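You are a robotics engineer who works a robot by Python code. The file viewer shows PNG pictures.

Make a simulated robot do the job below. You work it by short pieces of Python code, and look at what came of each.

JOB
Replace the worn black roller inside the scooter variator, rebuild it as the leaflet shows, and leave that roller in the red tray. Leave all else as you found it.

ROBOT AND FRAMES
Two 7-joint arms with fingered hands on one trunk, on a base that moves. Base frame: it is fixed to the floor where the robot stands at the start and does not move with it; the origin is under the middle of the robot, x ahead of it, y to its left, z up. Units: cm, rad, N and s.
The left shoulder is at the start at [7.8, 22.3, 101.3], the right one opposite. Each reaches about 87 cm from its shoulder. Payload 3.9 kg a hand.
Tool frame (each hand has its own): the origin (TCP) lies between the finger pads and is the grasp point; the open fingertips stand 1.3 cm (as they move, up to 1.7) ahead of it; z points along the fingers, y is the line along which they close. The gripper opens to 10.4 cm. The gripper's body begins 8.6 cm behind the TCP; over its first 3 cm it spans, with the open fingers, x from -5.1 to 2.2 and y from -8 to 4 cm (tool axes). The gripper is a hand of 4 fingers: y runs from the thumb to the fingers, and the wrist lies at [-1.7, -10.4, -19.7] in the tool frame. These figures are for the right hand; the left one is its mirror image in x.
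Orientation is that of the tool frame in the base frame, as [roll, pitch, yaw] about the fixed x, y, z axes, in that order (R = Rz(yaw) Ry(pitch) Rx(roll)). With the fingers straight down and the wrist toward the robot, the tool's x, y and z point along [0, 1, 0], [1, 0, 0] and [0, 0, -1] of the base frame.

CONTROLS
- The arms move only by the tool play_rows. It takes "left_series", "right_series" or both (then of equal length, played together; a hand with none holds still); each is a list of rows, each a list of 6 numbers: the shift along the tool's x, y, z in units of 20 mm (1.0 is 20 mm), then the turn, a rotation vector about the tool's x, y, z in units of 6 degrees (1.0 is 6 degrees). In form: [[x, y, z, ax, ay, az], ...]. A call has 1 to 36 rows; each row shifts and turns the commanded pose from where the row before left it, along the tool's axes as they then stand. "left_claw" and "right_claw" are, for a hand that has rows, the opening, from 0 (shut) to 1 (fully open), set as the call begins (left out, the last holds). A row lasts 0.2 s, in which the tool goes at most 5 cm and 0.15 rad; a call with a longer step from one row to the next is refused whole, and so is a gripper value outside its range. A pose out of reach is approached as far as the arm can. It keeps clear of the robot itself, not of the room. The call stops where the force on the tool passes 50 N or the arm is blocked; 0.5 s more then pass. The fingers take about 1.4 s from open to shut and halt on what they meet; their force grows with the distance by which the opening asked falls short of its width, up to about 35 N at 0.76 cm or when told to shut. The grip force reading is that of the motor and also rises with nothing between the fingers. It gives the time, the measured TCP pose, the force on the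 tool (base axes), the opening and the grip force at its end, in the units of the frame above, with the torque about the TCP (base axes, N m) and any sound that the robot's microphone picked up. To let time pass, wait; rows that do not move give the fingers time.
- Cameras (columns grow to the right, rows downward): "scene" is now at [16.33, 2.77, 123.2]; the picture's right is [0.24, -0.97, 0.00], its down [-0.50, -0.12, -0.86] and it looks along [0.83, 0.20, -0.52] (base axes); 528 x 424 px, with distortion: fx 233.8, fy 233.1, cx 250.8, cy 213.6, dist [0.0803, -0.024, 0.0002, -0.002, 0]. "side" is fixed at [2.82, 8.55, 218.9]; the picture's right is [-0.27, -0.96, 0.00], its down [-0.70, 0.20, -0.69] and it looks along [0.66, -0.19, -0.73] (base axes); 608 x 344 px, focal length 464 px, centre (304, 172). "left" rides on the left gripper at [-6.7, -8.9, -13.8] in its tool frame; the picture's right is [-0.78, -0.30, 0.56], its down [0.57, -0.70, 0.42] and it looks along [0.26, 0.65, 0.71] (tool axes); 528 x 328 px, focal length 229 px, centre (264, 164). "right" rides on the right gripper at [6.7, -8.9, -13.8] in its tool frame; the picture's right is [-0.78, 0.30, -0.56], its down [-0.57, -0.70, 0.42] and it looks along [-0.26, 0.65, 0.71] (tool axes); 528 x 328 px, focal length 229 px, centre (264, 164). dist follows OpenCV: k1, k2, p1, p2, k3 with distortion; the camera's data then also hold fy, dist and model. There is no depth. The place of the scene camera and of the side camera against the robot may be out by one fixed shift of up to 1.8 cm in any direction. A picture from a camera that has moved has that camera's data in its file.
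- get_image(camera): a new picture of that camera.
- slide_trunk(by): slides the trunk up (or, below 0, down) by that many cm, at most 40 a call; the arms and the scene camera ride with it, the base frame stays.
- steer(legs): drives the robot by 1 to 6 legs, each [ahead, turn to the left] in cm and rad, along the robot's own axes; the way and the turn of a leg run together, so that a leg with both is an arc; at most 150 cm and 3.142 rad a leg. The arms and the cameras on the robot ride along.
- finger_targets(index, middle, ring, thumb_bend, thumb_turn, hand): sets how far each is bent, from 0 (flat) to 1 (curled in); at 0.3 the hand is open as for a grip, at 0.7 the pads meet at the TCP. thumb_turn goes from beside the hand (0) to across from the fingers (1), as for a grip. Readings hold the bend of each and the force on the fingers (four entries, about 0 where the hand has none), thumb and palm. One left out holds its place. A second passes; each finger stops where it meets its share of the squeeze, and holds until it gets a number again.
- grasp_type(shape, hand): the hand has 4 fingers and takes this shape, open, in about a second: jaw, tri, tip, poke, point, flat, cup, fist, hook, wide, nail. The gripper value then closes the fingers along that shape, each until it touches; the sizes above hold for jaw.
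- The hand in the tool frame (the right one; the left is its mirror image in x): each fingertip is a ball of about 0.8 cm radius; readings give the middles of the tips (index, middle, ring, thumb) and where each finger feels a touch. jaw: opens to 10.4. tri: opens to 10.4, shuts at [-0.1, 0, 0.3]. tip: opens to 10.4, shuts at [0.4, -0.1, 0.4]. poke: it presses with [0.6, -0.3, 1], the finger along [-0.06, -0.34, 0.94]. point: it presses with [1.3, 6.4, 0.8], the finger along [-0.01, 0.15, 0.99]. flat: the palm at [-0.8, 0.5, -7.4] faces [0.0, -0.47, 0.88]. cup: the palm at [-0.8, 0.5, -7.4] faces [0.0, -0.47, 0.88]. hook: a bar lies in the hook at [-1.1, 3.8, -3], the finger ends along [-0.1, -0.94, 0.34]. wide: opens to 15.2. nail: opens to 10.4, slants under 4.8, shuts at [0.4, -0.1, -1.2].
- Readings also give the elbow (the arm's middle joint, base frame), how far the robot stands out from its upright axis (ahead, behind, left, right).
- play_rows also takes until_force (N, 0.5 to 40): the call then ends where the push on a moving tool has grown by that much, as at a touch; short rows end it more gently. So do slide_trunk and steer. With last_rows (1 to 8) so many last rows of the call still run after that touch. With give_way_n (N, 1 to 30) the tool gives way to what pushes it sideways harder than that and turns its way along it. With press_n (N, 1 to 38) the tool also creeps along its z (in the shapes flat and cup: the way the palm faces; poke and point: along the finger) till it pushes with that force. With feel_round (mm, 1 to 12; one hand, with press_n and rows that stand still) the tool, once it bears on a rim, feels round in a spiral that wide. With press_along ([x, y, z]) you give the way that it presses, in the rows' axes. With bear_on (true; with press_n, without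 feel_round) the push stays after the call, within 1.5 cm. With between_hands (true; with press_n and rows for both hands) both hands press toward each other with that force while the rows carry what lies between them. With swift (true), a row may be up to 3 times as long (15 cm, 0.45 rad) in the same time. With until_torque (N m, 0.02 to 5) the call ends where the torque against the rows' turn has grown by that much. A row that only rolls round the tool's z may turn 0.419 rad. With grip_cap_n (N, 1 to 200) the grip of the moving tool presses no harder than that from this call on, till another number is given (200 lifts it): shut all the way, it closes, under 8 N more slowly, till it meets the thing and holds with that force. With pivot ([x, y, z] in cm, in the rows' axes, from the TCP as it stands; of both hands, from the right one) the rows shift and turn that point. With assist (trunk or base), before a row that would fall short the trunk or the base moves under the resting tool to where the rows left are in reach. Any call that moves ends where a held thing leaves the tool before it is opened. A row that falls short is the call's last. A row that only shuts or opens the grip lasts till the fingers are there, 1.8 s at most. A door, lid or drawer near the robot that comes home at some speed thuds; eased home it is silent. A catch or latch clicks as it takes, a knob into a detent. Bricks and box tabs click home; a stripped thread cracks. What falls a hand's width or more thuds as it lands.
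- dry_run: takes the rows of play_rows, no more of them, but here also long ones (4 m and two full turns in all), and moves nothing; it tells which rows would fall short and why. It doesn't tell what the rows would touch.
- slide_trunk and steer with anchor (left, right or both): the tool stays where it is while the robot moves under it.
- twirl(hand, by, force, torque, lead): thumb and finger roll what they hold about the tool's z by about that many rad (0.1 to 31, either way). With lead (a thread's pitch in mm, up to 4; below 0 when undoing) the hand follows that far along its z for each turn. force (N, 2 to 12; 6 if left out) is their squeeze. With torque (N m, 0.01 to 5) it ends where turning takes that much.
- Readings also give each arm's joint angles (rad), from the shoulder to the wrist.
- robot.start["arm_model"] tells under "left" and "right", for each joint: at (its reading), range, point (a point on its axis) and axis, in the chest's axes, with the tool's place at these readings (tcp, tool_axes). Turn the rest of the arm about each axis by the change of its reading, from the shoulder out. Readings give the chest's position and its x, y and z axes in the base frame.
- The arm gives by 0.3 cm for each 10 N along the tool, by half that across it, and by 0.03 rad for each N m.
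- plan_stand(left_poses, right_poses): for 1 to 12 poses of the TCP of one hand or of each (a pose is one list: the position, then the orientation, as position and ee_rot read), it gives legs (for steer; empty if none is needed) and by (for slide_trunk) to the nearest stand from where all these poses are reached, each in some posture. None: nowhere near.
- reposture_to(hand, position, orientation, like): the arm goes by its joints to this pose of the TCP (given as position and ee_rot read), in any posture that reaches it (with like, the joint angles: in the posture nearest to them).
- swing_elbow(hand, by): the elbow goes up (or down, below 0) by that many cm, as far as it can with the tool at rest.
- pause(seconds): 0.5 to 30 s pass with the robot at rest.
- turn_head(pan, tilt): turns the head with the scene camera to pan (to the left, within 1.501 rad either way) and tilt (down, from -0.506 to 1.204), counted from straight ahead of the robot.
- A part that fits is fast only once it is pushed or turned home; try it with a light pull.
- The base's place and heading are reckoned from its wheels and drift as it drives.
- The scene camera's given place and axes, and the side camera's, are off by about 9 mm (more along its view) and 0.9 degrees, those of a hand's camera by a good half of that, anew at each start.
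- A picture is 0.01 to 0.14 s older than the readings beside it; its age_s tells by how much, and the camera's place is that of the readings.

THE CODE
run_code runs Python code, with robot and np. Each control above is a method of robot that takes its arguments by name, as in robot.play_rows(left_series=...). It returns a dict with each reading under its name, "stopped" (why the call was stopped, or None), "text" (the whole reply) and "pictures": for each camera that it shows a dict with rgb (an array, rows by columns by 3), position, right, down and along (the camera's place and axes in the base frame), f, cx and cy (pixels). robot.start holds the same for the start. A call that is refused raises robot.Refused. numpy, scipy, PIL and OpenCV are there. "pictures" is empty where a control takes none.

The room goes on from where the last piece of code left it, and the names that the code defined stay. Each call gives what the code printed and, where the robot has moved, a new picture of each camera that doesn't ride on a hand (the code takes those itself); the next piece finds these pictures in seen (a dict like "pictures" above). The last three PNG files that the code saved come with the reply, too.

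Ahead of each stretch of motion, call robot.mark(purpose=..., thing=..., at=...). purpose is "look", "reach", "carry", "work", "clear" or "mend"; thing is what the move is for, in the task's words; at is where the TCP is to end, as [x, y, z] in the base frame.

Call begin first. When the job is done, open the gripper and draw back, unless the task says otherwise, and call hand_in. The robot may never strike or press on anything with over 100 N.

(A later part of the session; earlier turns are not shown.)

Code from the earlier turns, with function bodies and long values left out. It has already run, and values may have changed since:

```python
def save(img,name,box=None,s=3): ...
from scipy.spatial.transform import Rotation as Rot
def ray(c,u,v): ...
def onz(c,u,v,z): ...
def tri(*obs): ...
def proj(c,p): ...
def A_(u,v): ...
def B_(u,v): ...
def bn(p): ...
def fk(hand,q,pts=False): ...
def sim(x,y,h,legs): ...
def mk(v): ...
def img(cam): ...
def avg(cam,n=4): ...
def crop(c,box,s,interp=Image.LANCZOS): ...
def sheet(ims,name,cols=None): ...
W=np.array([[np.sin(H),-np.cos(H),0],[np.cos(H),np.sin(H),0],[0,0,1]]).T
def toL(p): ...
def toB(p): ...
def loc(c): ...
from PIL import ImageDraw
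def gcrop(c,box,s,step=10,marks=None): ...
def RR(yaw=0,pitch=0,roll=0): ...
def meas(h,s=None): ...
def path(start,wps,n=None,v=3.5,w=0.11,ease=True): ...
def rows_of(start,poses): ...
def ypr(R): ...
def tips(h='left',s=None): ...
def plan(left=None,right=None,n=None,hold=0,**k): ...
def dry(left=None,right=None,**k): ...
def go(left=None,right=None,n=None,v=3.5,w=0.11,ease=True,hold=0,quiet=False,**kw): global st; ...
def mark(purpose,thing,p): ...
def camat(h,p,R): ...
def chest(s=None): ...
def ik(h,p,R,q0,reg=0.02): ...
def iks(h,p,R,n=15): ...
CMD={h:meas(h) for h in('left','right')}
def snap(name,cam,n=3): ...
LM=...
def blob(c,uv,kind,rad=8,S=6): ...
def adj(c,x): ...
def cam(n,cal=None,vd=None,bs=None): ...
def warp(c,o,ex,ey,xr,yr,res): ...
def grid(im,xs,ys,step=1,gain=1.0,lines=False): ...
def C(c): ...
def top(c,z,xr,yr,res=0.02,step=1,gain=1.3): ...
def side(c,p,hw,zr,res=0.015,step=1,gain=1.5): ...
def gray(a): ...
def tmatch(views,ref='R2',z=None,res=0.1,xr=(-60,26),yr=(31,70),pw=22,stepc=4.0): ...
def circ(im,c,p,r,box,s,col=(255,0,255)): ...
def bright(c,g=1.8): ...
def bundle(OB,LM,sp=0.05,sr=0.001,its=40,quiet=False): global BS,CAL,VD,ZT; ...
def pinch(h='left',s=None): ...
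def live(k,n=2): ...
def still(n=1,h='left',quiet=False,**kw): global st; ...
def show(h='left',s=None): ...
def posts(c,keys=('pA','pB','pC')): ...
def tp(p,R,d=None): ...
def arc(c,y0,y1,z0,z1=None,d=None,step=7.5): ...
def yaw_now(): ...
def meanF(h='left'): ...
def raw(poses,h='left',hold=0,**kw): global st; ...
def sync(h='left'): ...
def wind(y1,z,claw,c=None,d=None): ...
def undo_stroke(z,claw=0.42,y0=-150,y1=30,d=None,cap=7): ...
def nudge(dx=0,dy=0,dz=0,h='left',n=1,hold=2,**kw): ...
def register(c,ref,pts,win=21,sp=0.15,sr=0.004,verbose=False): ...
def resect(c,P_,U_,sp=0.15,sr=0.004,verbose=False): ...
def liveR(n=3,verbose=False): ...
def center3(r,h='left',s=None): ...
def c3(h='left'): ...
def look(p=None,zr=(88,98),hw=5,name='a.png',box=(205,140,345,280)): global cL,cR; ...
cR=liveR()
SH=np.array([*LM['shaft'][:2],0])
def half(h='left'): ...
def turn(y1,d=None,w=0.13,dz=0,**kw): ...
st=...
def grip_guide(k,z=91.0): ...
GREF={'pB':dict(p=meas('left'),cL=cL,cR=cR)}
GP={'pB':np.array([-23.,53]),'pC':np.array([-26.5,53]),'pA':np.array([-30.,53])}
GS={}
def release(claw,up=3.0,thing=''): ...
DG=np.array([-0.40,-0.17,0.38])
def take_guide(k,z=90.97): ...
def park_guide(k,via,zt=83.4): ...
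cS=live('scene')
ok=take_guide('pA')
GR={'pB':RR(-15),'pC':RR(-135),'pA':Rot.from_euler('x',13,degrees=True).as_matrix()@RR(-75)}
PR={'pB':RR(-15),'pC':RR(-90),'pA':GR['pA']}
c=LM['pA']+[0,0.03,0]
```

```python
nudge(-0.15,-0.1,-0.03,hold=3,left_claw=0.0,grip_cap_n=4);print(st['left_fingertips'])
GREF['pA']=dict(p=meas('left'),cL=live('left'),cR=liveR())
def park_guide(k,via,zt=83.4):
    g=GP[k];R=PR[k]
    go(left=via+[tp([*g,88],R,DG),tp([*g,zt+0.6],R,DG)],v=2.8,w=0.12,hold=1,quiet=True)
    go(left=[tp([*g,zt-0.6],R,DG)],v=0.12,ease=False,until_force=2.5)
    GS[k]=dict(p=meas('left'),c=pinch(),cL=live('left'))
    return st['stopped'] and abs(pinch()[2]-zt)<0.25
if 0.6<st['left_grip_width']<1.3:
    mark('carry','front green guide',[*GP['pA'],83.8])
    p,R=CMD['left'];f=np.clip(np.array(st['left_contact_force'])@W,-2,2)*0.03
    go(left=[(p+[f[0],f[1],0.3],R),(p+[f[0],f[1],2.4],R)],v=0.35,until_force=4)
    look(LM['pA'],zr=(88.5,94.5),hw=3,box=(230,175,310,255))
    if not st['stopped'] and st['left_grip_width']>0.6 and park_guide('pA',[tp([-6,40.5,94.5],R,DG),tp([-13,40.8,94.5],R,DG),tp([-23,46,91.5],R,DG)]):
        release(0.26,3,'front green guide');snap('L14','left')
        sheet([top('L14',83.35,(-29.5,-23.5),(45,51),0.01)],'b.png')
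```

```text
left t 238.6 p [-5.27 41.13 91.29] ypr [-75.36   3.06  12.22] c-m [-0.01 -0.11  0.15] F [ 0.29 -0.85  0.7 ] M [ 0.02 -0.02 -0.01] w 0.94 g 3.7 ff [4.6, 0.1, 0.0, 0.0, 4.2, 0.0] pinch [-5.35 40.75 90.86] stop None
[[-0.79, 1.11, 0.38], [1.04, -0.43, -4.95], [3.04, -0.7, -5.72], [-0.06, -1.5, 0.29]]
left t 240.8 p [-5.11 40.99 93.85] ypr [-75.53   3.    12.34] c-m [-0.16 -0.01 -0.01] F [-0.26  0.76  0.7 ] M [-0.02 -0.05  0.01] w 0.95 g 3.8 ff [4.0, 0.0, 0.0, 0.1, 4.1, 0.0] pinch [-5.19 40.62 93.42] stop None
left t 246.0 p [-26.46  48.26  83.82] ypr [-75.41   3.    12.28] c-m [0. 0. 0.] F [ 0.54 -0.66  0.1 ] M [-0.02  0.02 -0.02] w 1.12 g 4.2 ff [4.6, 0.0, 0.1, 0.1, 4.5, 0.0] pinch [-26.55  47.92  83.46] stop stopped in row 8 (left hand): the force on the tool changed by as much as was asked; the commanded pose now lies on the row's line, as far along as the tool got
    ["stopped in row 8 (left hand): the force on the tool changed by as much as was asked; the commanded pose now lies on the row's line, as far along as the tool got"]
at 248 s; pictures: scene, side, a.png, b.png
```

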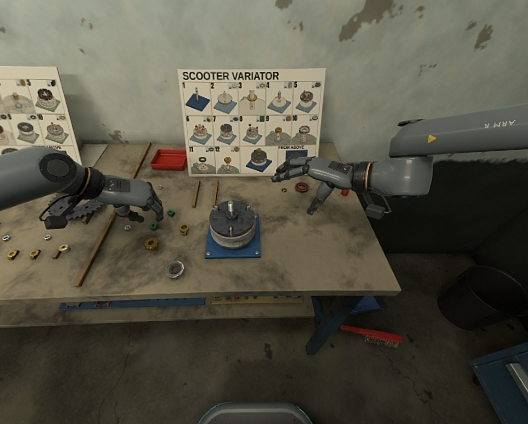

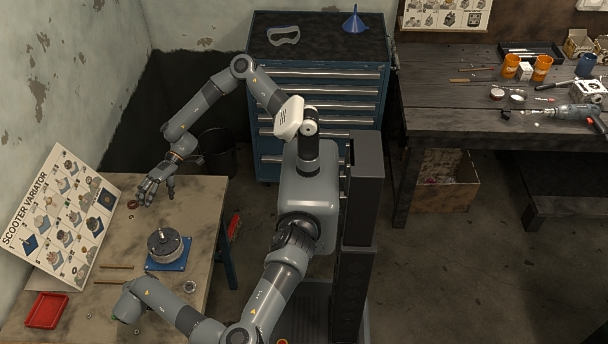

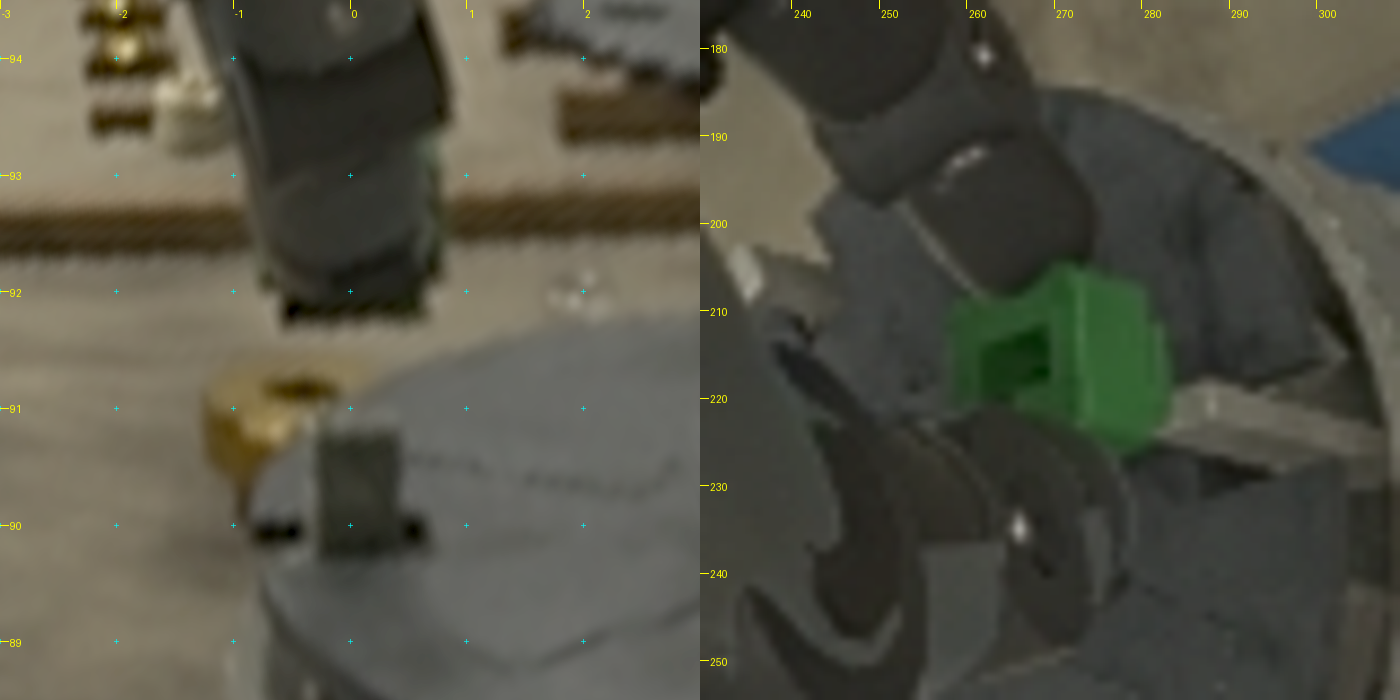

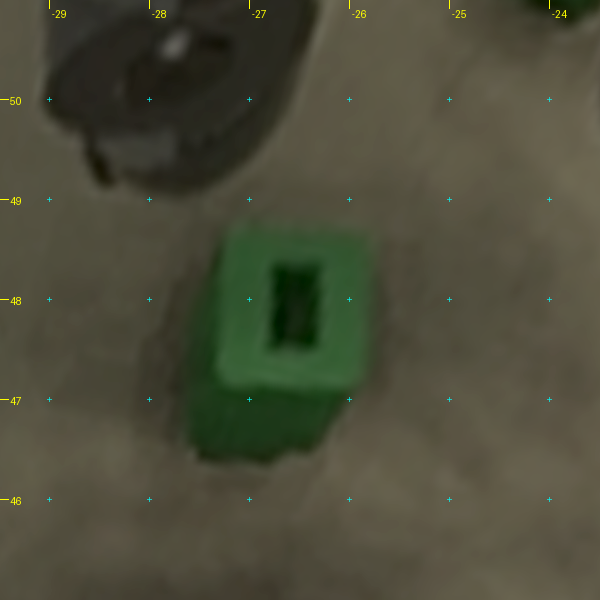

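```python
def ring(c0,r,z,n=90):
    t=np.linspace(0,2*np.pi,n,endpoint=False);return np.c_[c0[0]+r*np.cos(t),c0[1]+r*np.sin(t),np.full(n,z)]
def over(c,box,s,sets,g=1.7):
    c=C(c);im=gcrop(bright(c,g),box,s);d=ImageDraw.Draw(im)
    for pts,col in sets:
        for x,y in (proj(c,pts)-box[:2]+.5)*s: d.ellipse([x-1,y-1,x+1,y+1],fill=col)
    return im
cR=liveR(6);R_pl=cR;snap('S5','scene')
sets=[(ring(SH,5.35,89.93),(255,0,255)),(ring(SH,5.65,88.6),(0,255,255)),(ring(SH,1.35,90.75,30),(255,255,0)),(ring(SH,1.35,89.93,30),(255,0,0))]
sheet([over(cR,(70,80,215,200),9,sets)],'a.png')
sheet([over('L4',(260,180,390,305),9,sets,1.3)],'b.png')
```

```text
at 248 s; pictures: a.png, b.png
```

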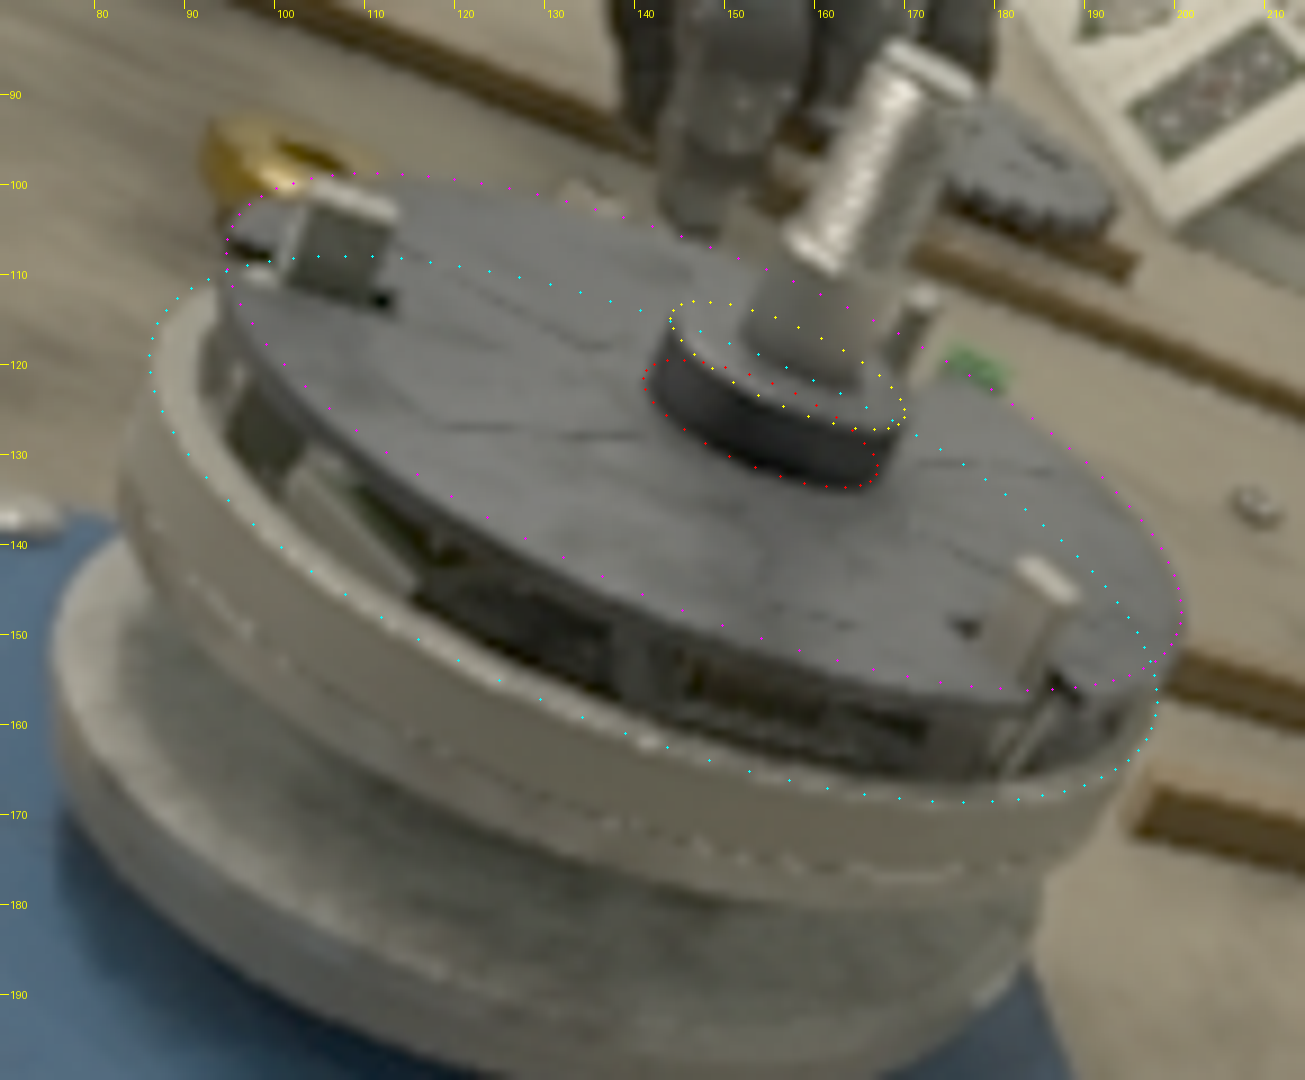

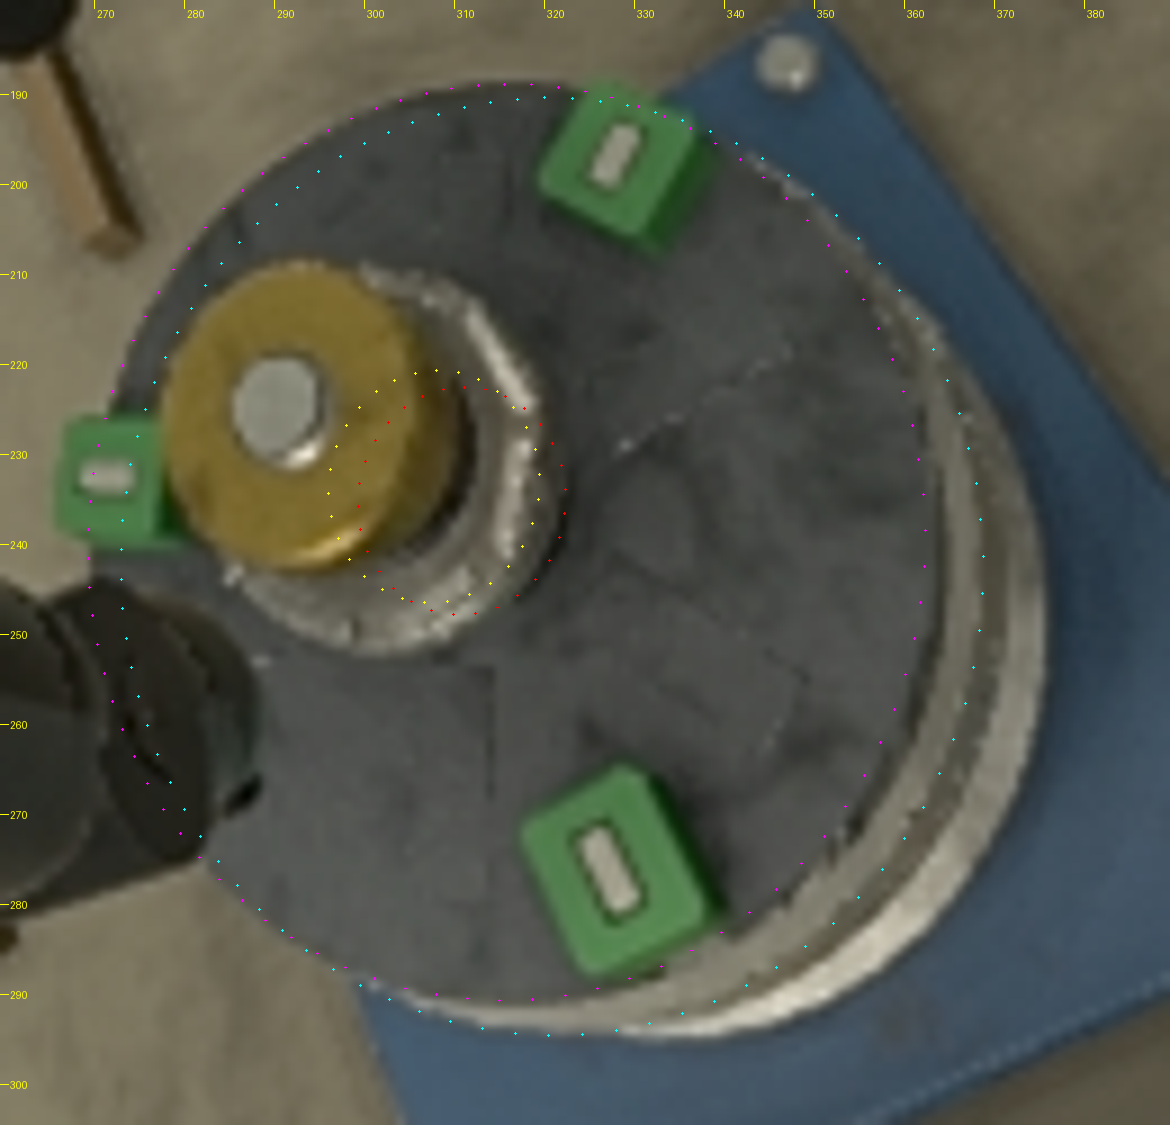

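```python
mark('reach','ramp plate of the variator',[SH[0],SH[1],90.1])
D3=np.array([0,0.0,0.25])
go(left=[tp([-24,47.5,94],RR(-62),D3),tp([-13,46,98],RR(-40),D3),tp([SH[0],SH[1],97],RR(-30),D3)],v=3,left_claw=1.0,quiet=True)
st=robot.grasp_type(shape='tri',hand='left');print(st['left_bend'],st['left_fingertips'])
st=robot.finger_targets(index=0.24,middle=0.24,thumb_bend=0.245,hand='left');print(st['left_bend'],st['left_fingertips'],center3(0));show()
look(zr=(87,103),hw=8,box=(170,120,390,328))
```

```text
[0.3, 0.34, 0.95, 0.35, 0.98] [[-1.17, 5.76, 0.23], [1.11, 5.38, 0.51], [3.03, -0.62, -5.45], [-0.02, -6.04, 0.14]]
[0.34, 0.26, 0.95, 0.19, 0.97] [[-1.15, 5.33, 0.47], [1.16, 6.61, 0.16], [3.03, -0.62, -5.45], [0.0, -6.62, -0.09]] (array([ 3.46, -0.26,  0.18]), np.float64(6.440639044021415))
left t 253.5 p [-5.15 45.27 97.3 ] ypr [-30.01   0.09  -0.11] c-m [-0.08  0.01 -0.05] F [-0.26  0.44 -0.7 ] M [ 0.01 -0.01 -0.03] w 10.4 g 0.0 ff [0.1, 0.0, 0.1, 0.0, 0.0, 0.0] pinch [-4.97 44.43 97.11] stop None
at 253 s; pictures: scene, side, a.png
```

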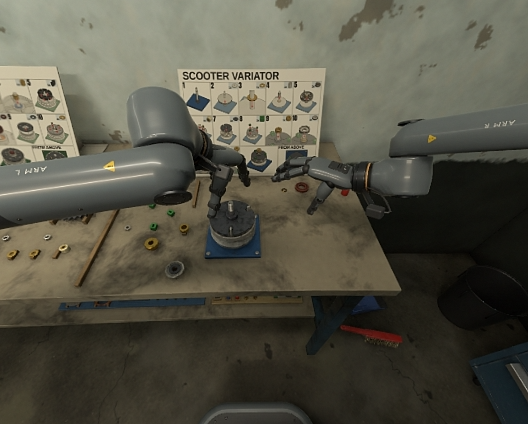

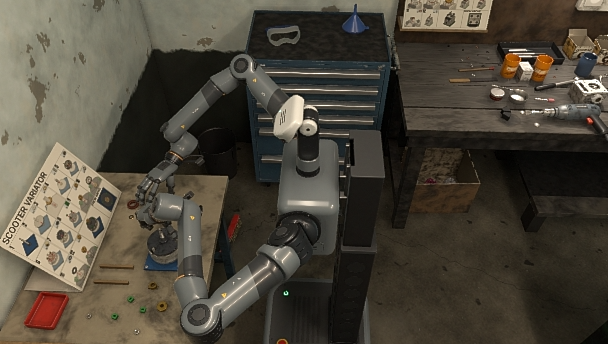

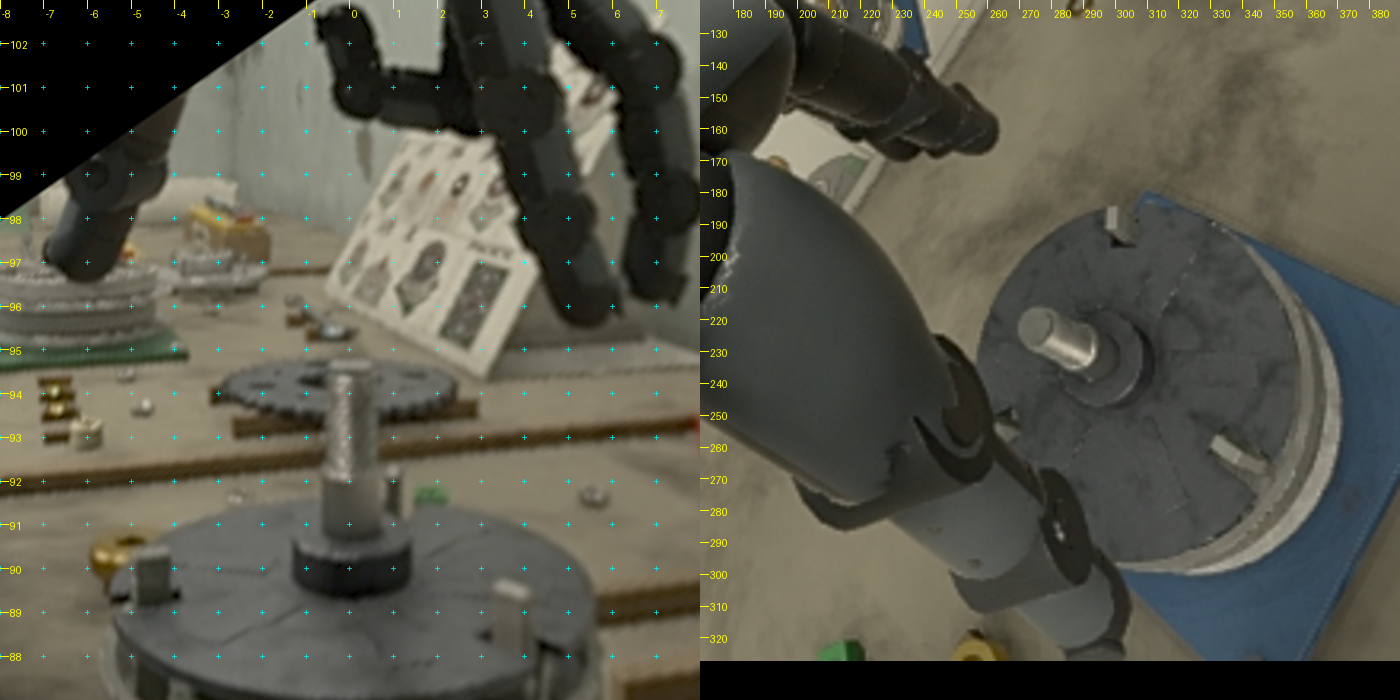

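```python
D3=np.array([0.02,0.03,0.40])
go(left=[tp([SH[0],SH[1],95.5],RR(-30),D3),tp([SH[0],SH[1],92.0],RR(-30),D3)],n=8,hold=1,left_claw=0.34);print(c3(),st['left_fingertips']);half()
go(left=[tp([SH[0],SH[1],90.7],RR(-30),D3)],v=0.2,ease=False,until_force=2.5);print(c3())
look(zr=(88,95),hw=3.5,box=(220,165,320,265))
```

```text
left t 255.5 p [-5.15 45.21 92.39] ypr [-30.01   0.09  -0.11] c-m [-0.07  0.04  0.01] F [-0.73 -0.04 -0.2 ] M [ 0.02 -0.02  0.  ] w 3.52 g 0.0 ff [0.0, 0.1, 0.0, 0.0, 0.0, 0.0] pinch [-4.8  44.89 92.01] stop None
(array([-5.22, 45.24, 92.  ]), np.float64(1.8758903566471254)) [[-0.94, 2.47, 0.41], [1.07, 2.48, 0.42], [3.03, -0.62, -5.45], [0.01, -2.68, 0.35]]
left t 257.7 p [-5.28 45.38 91.3 ] ypr [-30.01   0.03  -0.11] c-m [0. 0. 0.] F [-0.12 -0.25  0.9 ] M [ 0.   -0.01  0.02] w 3.59 g 0.1 ff [0.1, 0.0, 0.1, 0.1, 0.8, 0.0] pinch [-4.95 45.06 91.02] stop stopped in row 7 (left hand): the force on the tool changed by as much as was asked; the commanded pose now lies on the row's line, as far along as the tool got
    ["stopped in row 7 (left hand): the force on the tool changed by as much as was asked; the commanded pose now lies on the row's line, as far along as the tool got"]
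(array([-5.39, 45.42, 90.97]), np.float64(1.869316641625115))
at 258 s; pictures: scene, side, a.png
```

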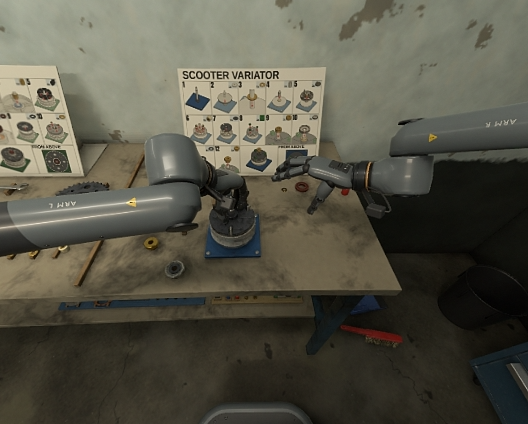

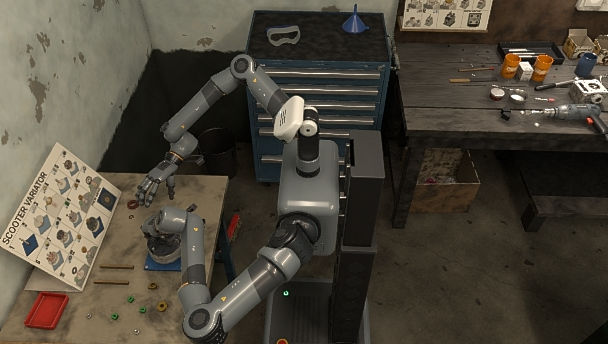

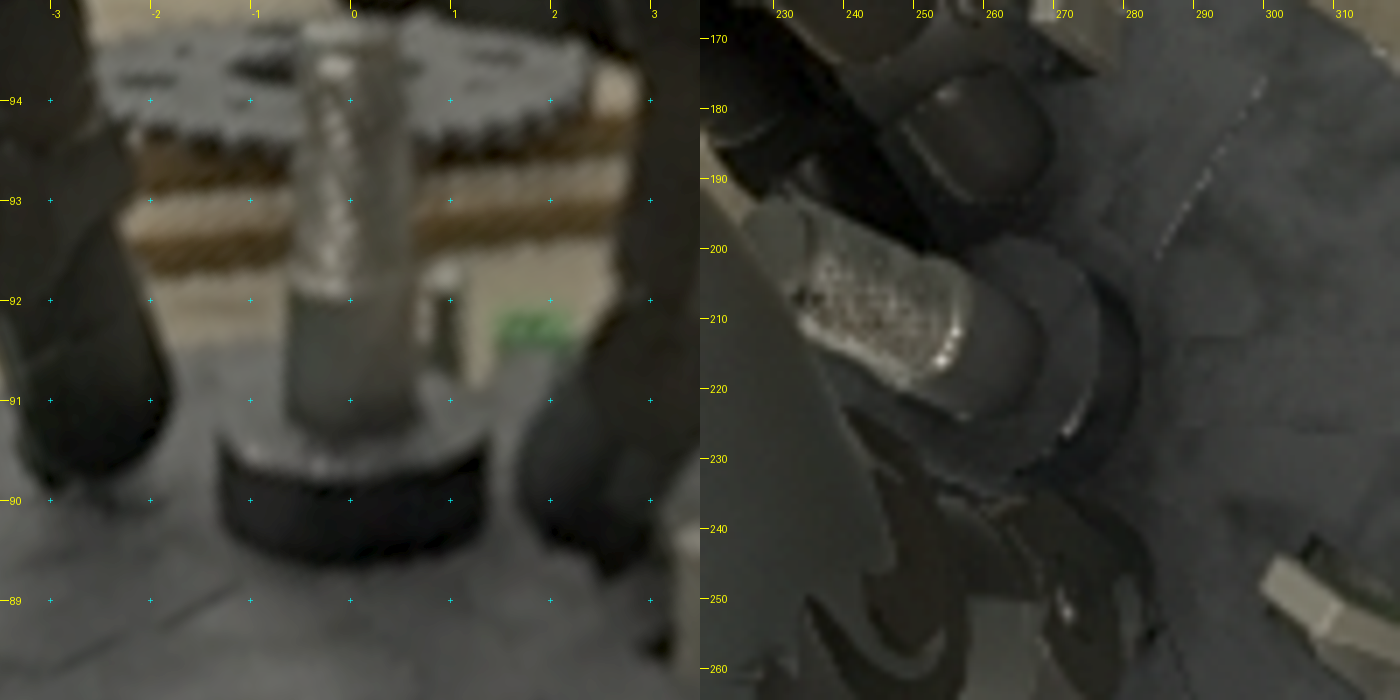

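```python
nudge(0.1,-0.08,0,hold=0,quiet=True)
keep=CMD['left']
still(2,left_claw=0.0,grip_cap_n=10,press_n=2.5);print(c3(),st['left_fingertips'])
CMD['left']=(np.r_[keep[0][:2],meas('left')[0][2]],keep[1])
PL0=dict(p=meas('left'),cL=live('left'),cR=liveR())
mark('carry','ramp plate of the variator',[-14.4,62,85])
p,R=CMD['left']
go(left=[(p+[0,0,1.5],R)],v=0.25,hold=3,until_force=8);print(meanF(),c3())
look(zr=(87,97),hw=6,box=(220,165,320,265))
sheet([gcrop(bright(PL0['cL'],1.4),(220,165,320,265),7)],'b.png')
```

```text
left t 259.6 p [-5.24 45.24 91.37] ypr [-30.01   0.09  -0.11] c-m [0. 0. 0.] F [0.34 0.86 2.4 ] M [ 0.   -0.01  0.03] w 2.19 g 10.1 ff [6.4, 4.5, 0.1, 0.1, 9.6, 0.1] pinch [-5.01 44.95 91.1 ] stop None
(array([-5.37, 45.29, 91.06]), np.float64(1.1759030479206758)) [[-0.77, 1.73, 0.36], [1.17, 1.66, 0.4], [2.99, -0.7, -5.82], [0.08, -2.0, 0.18]]
left t 261.5 p [-5.08 45.25 92.26] ypr [-30.01   0.09  -0.11] c-m [0. 0. 0.] F [ 0.01 -0.95  0.5 ] M [-0.   -0.02 -0.04] w 1.23 g 9.6 ff [2.8, 2.6, 0.0, 0.1, 6.5, 0.0] pinch [-4.82 44.97 92.04] stop stopped in row 8 (left hand): the held thing left the tool; the commanded pose is now the measured one
    ['stopped in row 8 (left hand): the held thing left the tool; the commanded pose is now the measured one']
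None (array([-5.25, 45.43, 92.02]), np.float64(0.5057576332922202))
at 261 s; pictures: scene, side, a.png, b.png
```

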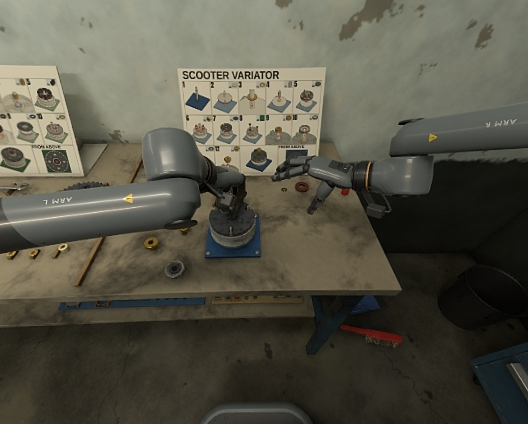

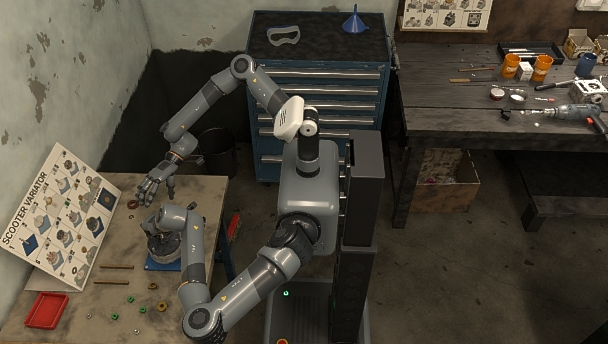

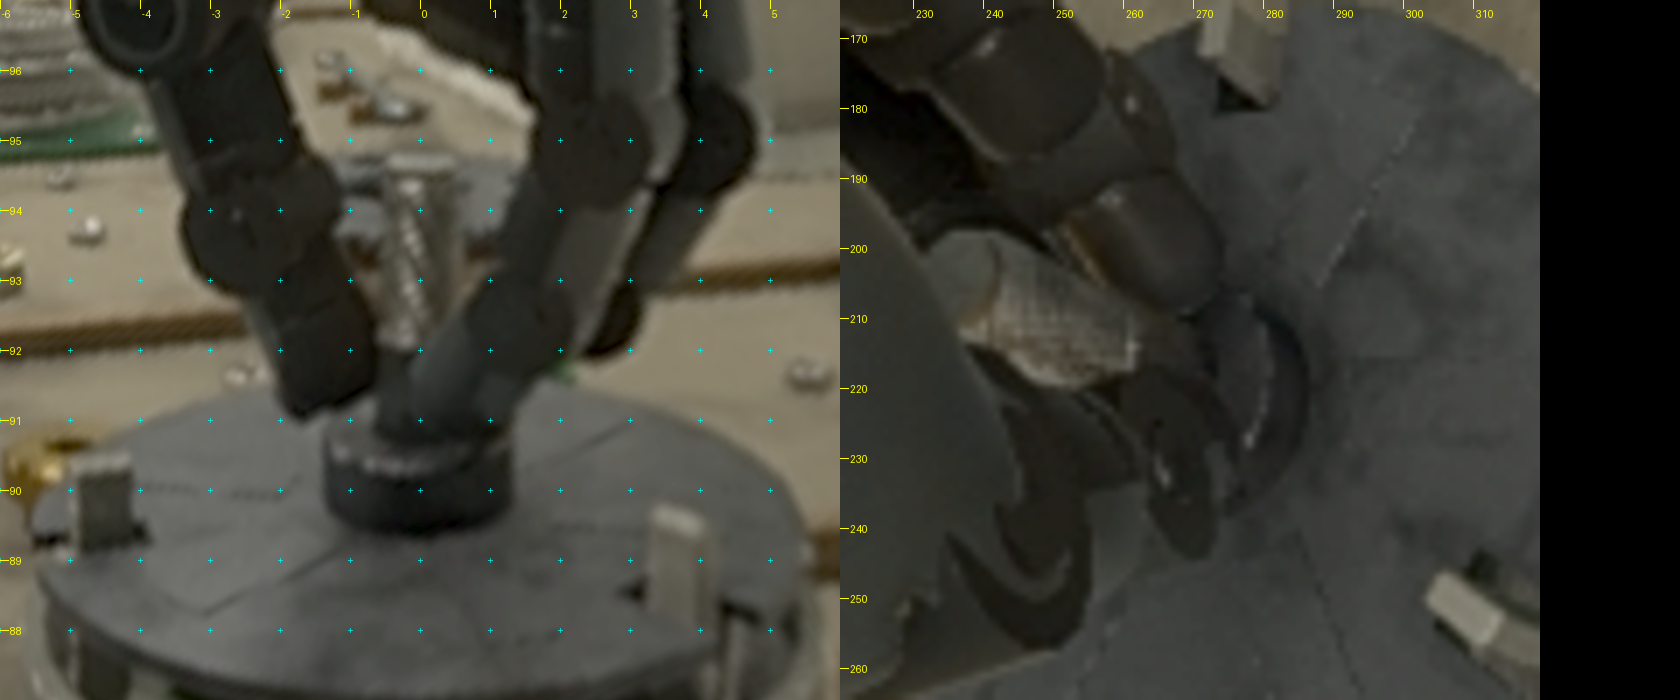

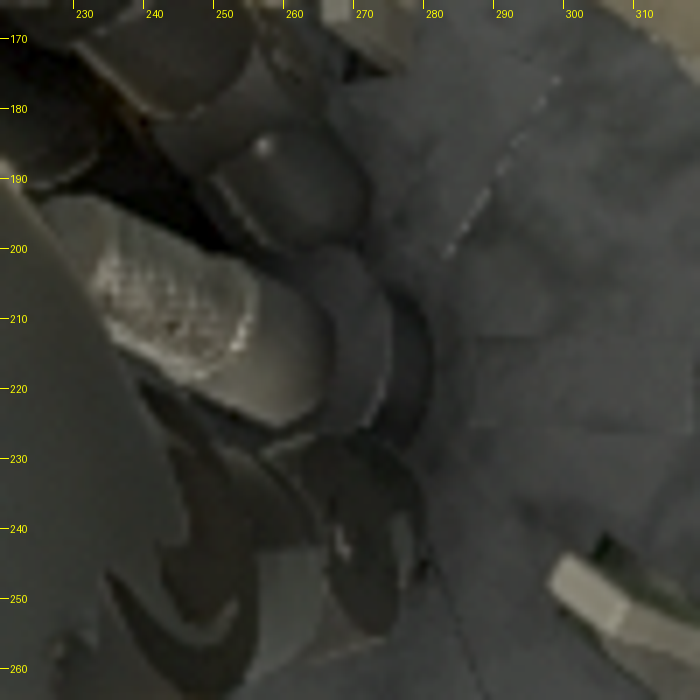

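```python
mark('mend','ramp plate of the variator',[SH[0],SH[1],92.5])
p,R=CMD['left']
go(left=[(p,R),(p+[0,0,0.6],R)],n=3,left_claw=0.8,quiet=True)
st=robot.grasp_type(shape='wide',hand='left');print(st['left_bend'],st['left_fingertips'])
go(left=[tp([SH[0],SH[1],92.0],RR(-22),np.array([0,0,0.1]))],n=3,hold=2,left_claw=0.77);print(st['left_bend'],st['left_fingertips'],center3(0))
cR=liveR();cL=live('left')
sheet([side(cR,SH,9,(86,100),0.014,gain=2)],'a.png');sheet([gcrop(bright(cL,1.4),(170,120,390,328),5)],'b.png')
```

```text
[0.14, 0.18, 0.18, 0.0, 0.96] [[-1.54, 8.27, -1.43], [1.14, 8.13, -1.08], [3.7, 7.7, -1.24], [0.02, -8.39, -1.28]]
left t 264.9 p [-5.24 45.28 91.94] ypr [-21.93   0.21  -0.06] c-m [ 0.01 -0.    0.16] F [-0.28 -0.1   0.2 ] M [ 0.01 -0.03  0.01] w 11.8 g 0.1 ff [0.0, 0.0, 0.1, 0.0, 0.1, 0.0] pinch [-4.65 44.92 92.17] stop None
[0.28, 0.27, 0.26, 0.06, 0.97] [[-1.31, 6.54, -0.2], [1.1, 6.64, 0.05], [3.5, 6.63, -0.26], [-0.05, -6.77, -0.25]] (array([ 0.17, -0.03, -0.13]), np.float64(5.9390421802181725))
at 265 s; pictures: scene, side, a.png, b.png
```

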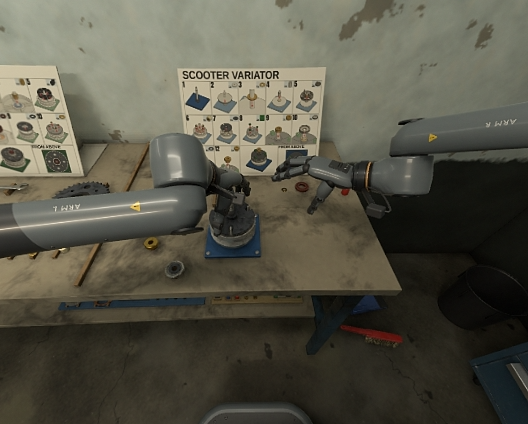

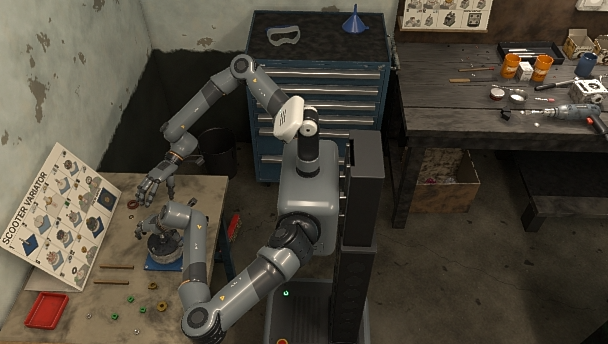

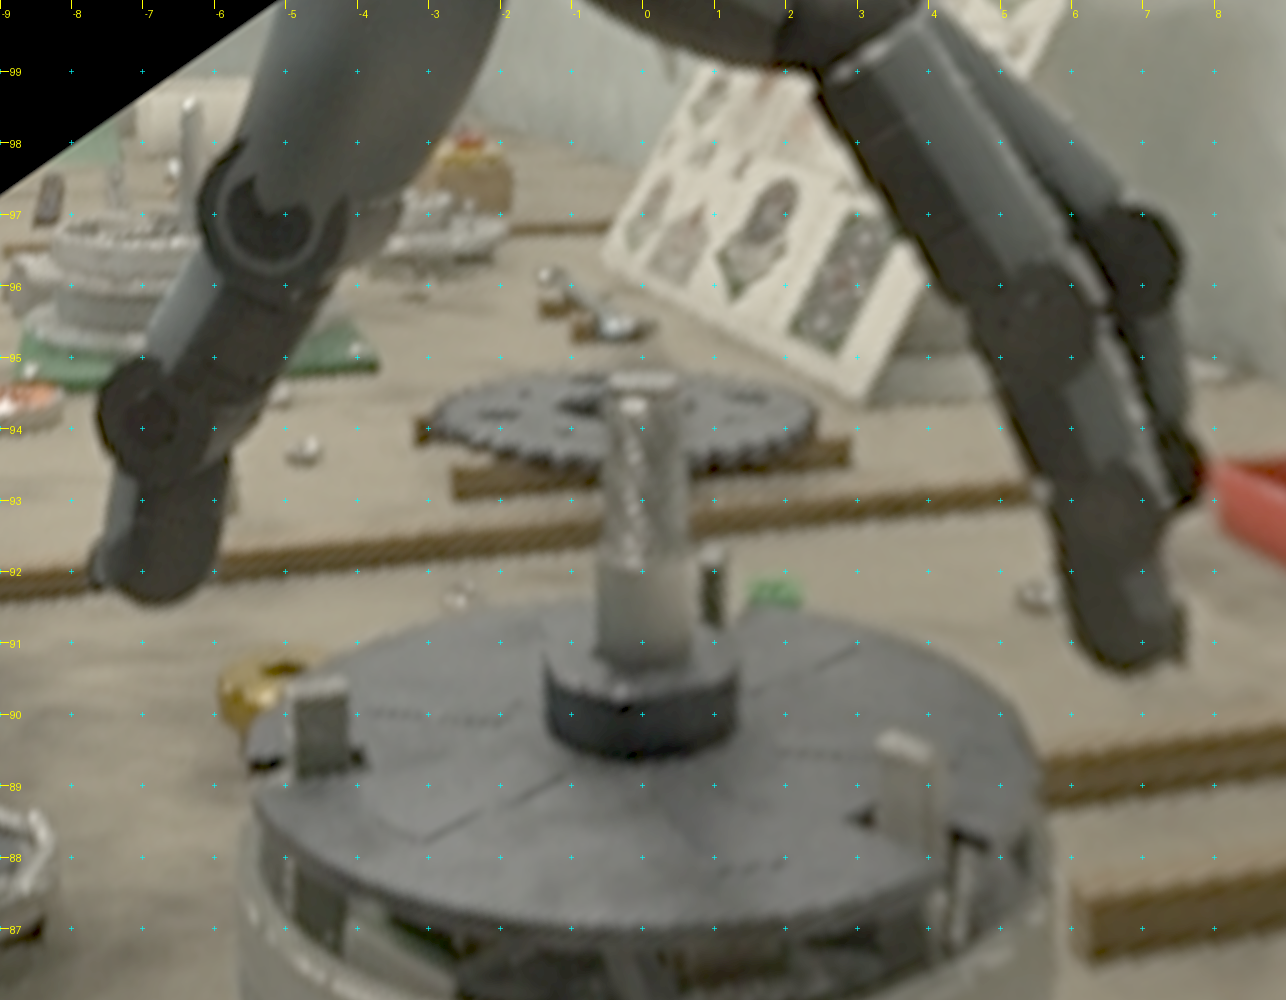

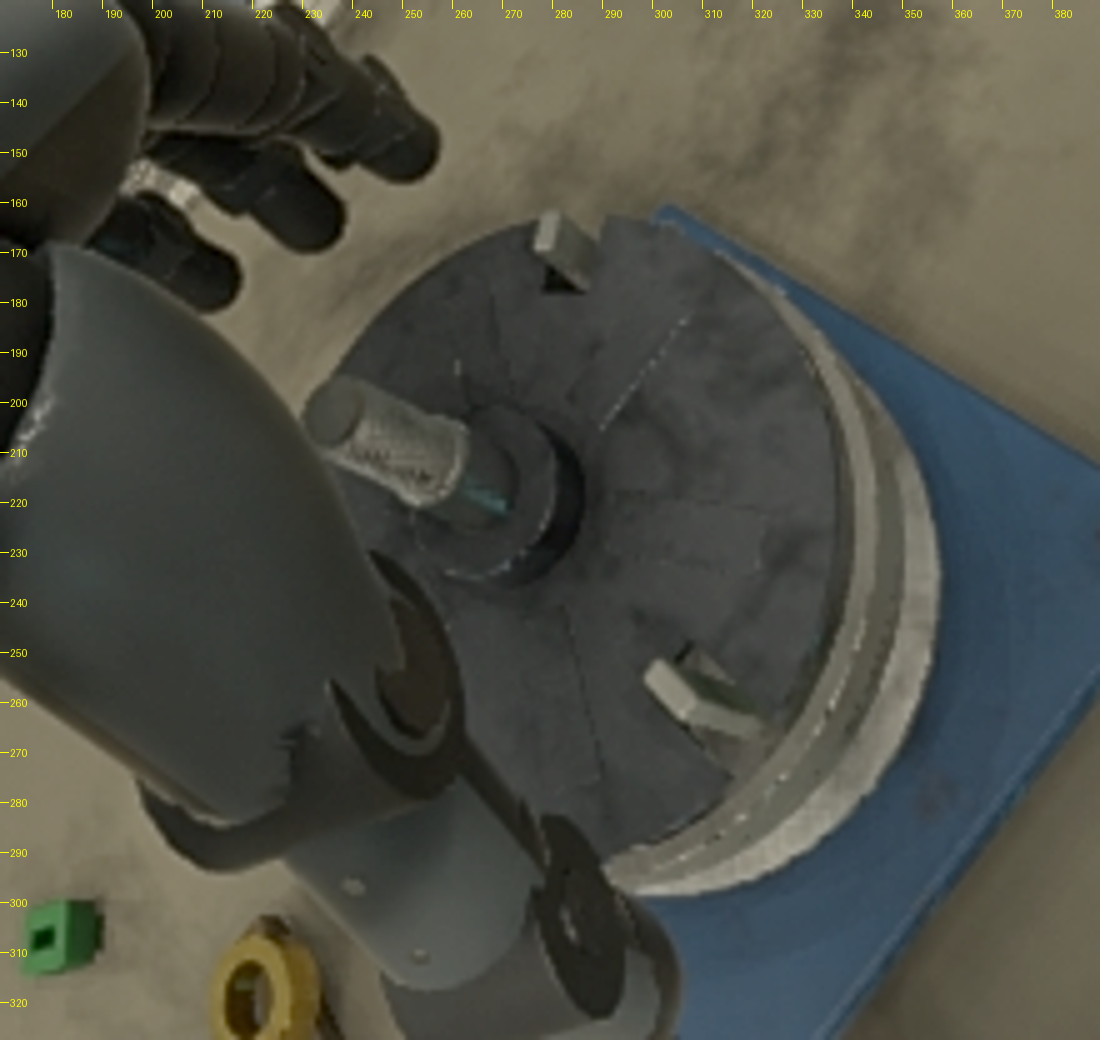

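```python
mark('reach','ramp plate of the variator',[SH[0],SH[1],89.8])
half()
go(left=[(np.array([SH[0],SH[1]+0.03,89.8]),RR(-22))],v=0.6,hold=1,until_force=4)
if not st['stopped']:
    still(2,left_claw=0.0,grip_cap_n=12);print(c3(),st['left_fingertips'])
cR=liveR();cL=live('left')
sheet([side(cR,SH,9,(86,100),0.014,gain=2)],'a.png');sheet([gcrop(bright(cL,1.4),(170,120,390,328),4)],'b.png')
```

```text
left t 266.3 p [-5.33 45.39 89.8 ] ypr [-21.99   0.26  -0.06] c-m [ 0.1  -0.08  0.  ] F [-0.7  0.5  0. ] M [-0.02 -0.02  0.01] w 11.66 g 0.0 ff [0.1, 0.1, 0.1, 0.1, 0.0, 0.0] pinch [-4.72 45.09 89.96] stop None
left t 267.7 p [-5.28 45.2  89.86] ypr [-21.99   0.26  -0.06] c-m [ 0.06  0.12 -0.06] F [ 0.64 -0.63  2.6 ] M [-0.03  0.02  0.02] w 9.74 g 11.9 ff [6.9, 3.5, 0.1, 0.0, 10.5, 0.0] pinch [-4.72 45.01 89.74] stop None
(array([-4.99, 45.15, 89.64]), np.float64(5.1892019602706005)) [[-1.2, 5.99, 0.2], [1.13, 5.89, 0.42], [3.46, 5.35, 0.08], [0.03, -5.91, 0.05]]
at 268 s; pictures: scene, side, a.png, b.png
```

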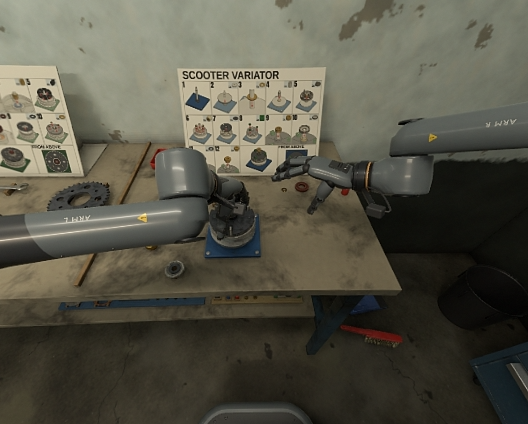

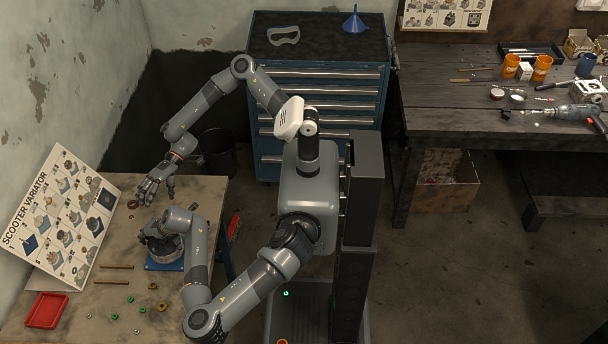

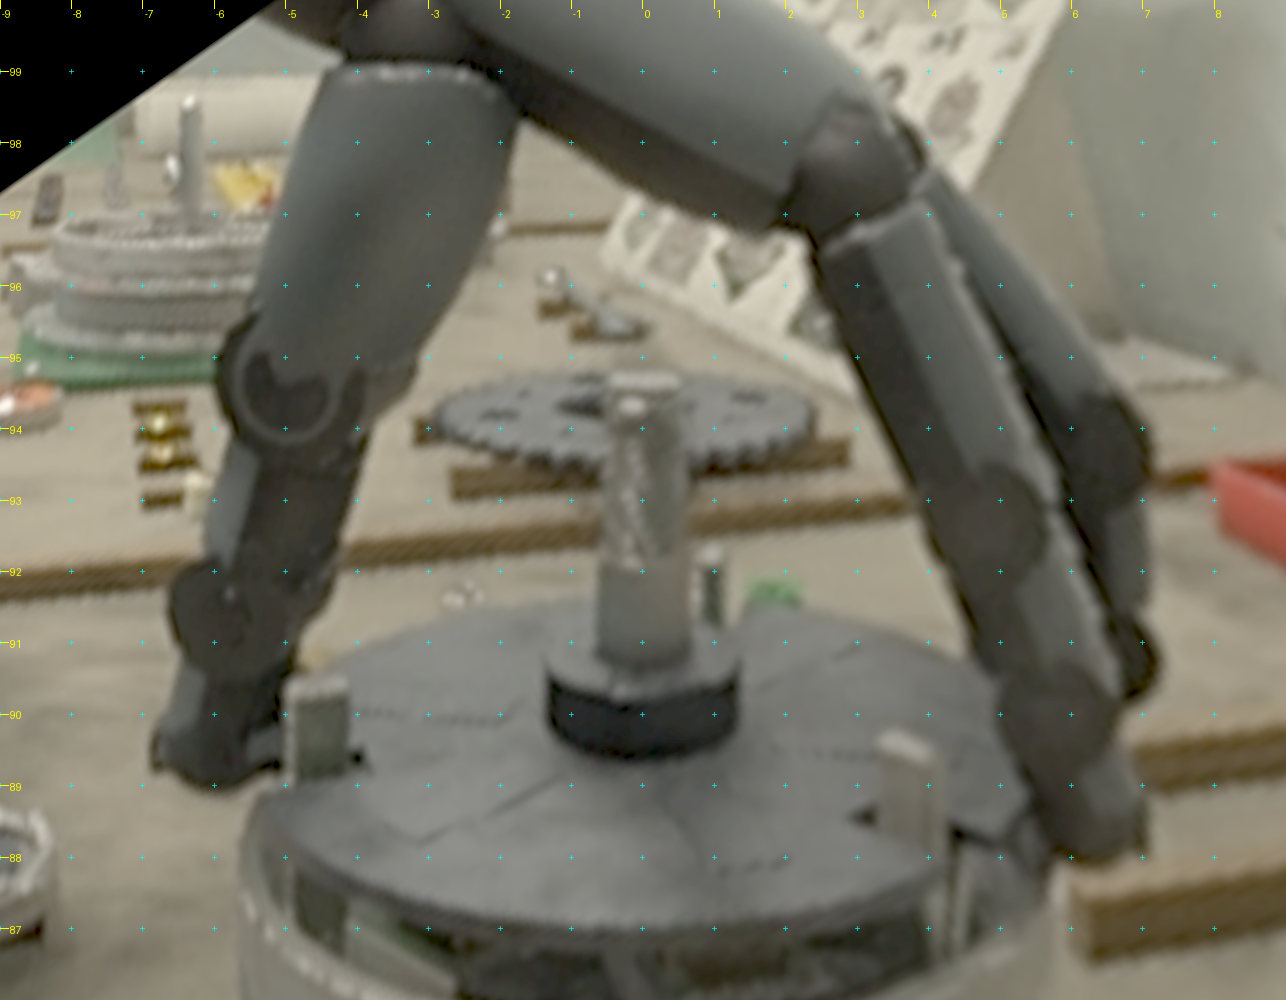

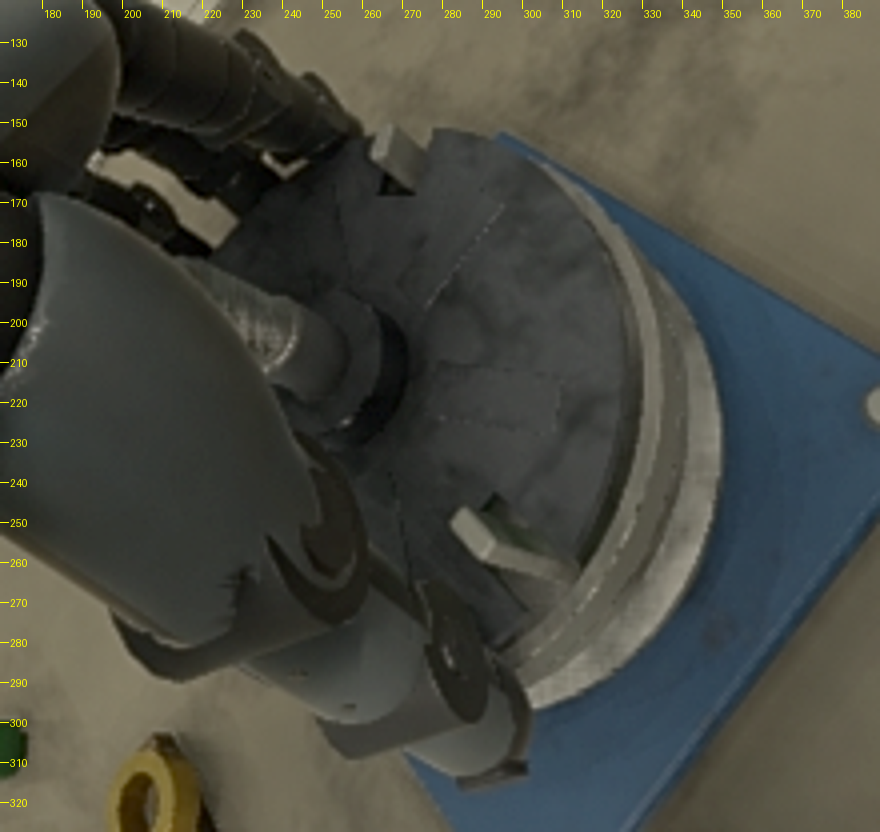

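```python
PL0=dict(p=meas('left'),cL=cL,cR=cR)
mark('carry','ramp plate of the variator',[-14.4,62,84])
p,R=CMD['left']
go(left=[(p+[0,-0.03,1.5],R)],v=0.25,hold=3,until_force=10);print(meanF(),st['left_fingertips'])
cR=liveR();cL=live('left')
sheet([side(cR,SH,9,(86,100),0.014,gain=2)],'a.png');sheet([gcrop(bright(c,1.4),(170,120,390,328),3.2) for c in(PL0['cL'],cL)],'b.png')
```

```text
left t 270.1 p [-5.32 45.26 91.31] ypr [-21.99   0.21  -0.17] c-m [ 0.1   0.03 -0.01] F [-0.27  2.34  2.3 ] M [-0.04  0.03  0.01] w 8.93 g 12.0 ff [0.8, 2.3, 0.0, 0.1, 1.6, 0.0] pinch [-4.66 45.32 90.71] stop None
[0.45 1.64 1.47] [[-1.16, 4.43, 0.61], [1.1, 5.22, 0.45], [3.45, 4.68, 0.04], [-0.01, -3.81, 0.6]]
at 270 s; pictures: scene, side, a.png, b.png
```

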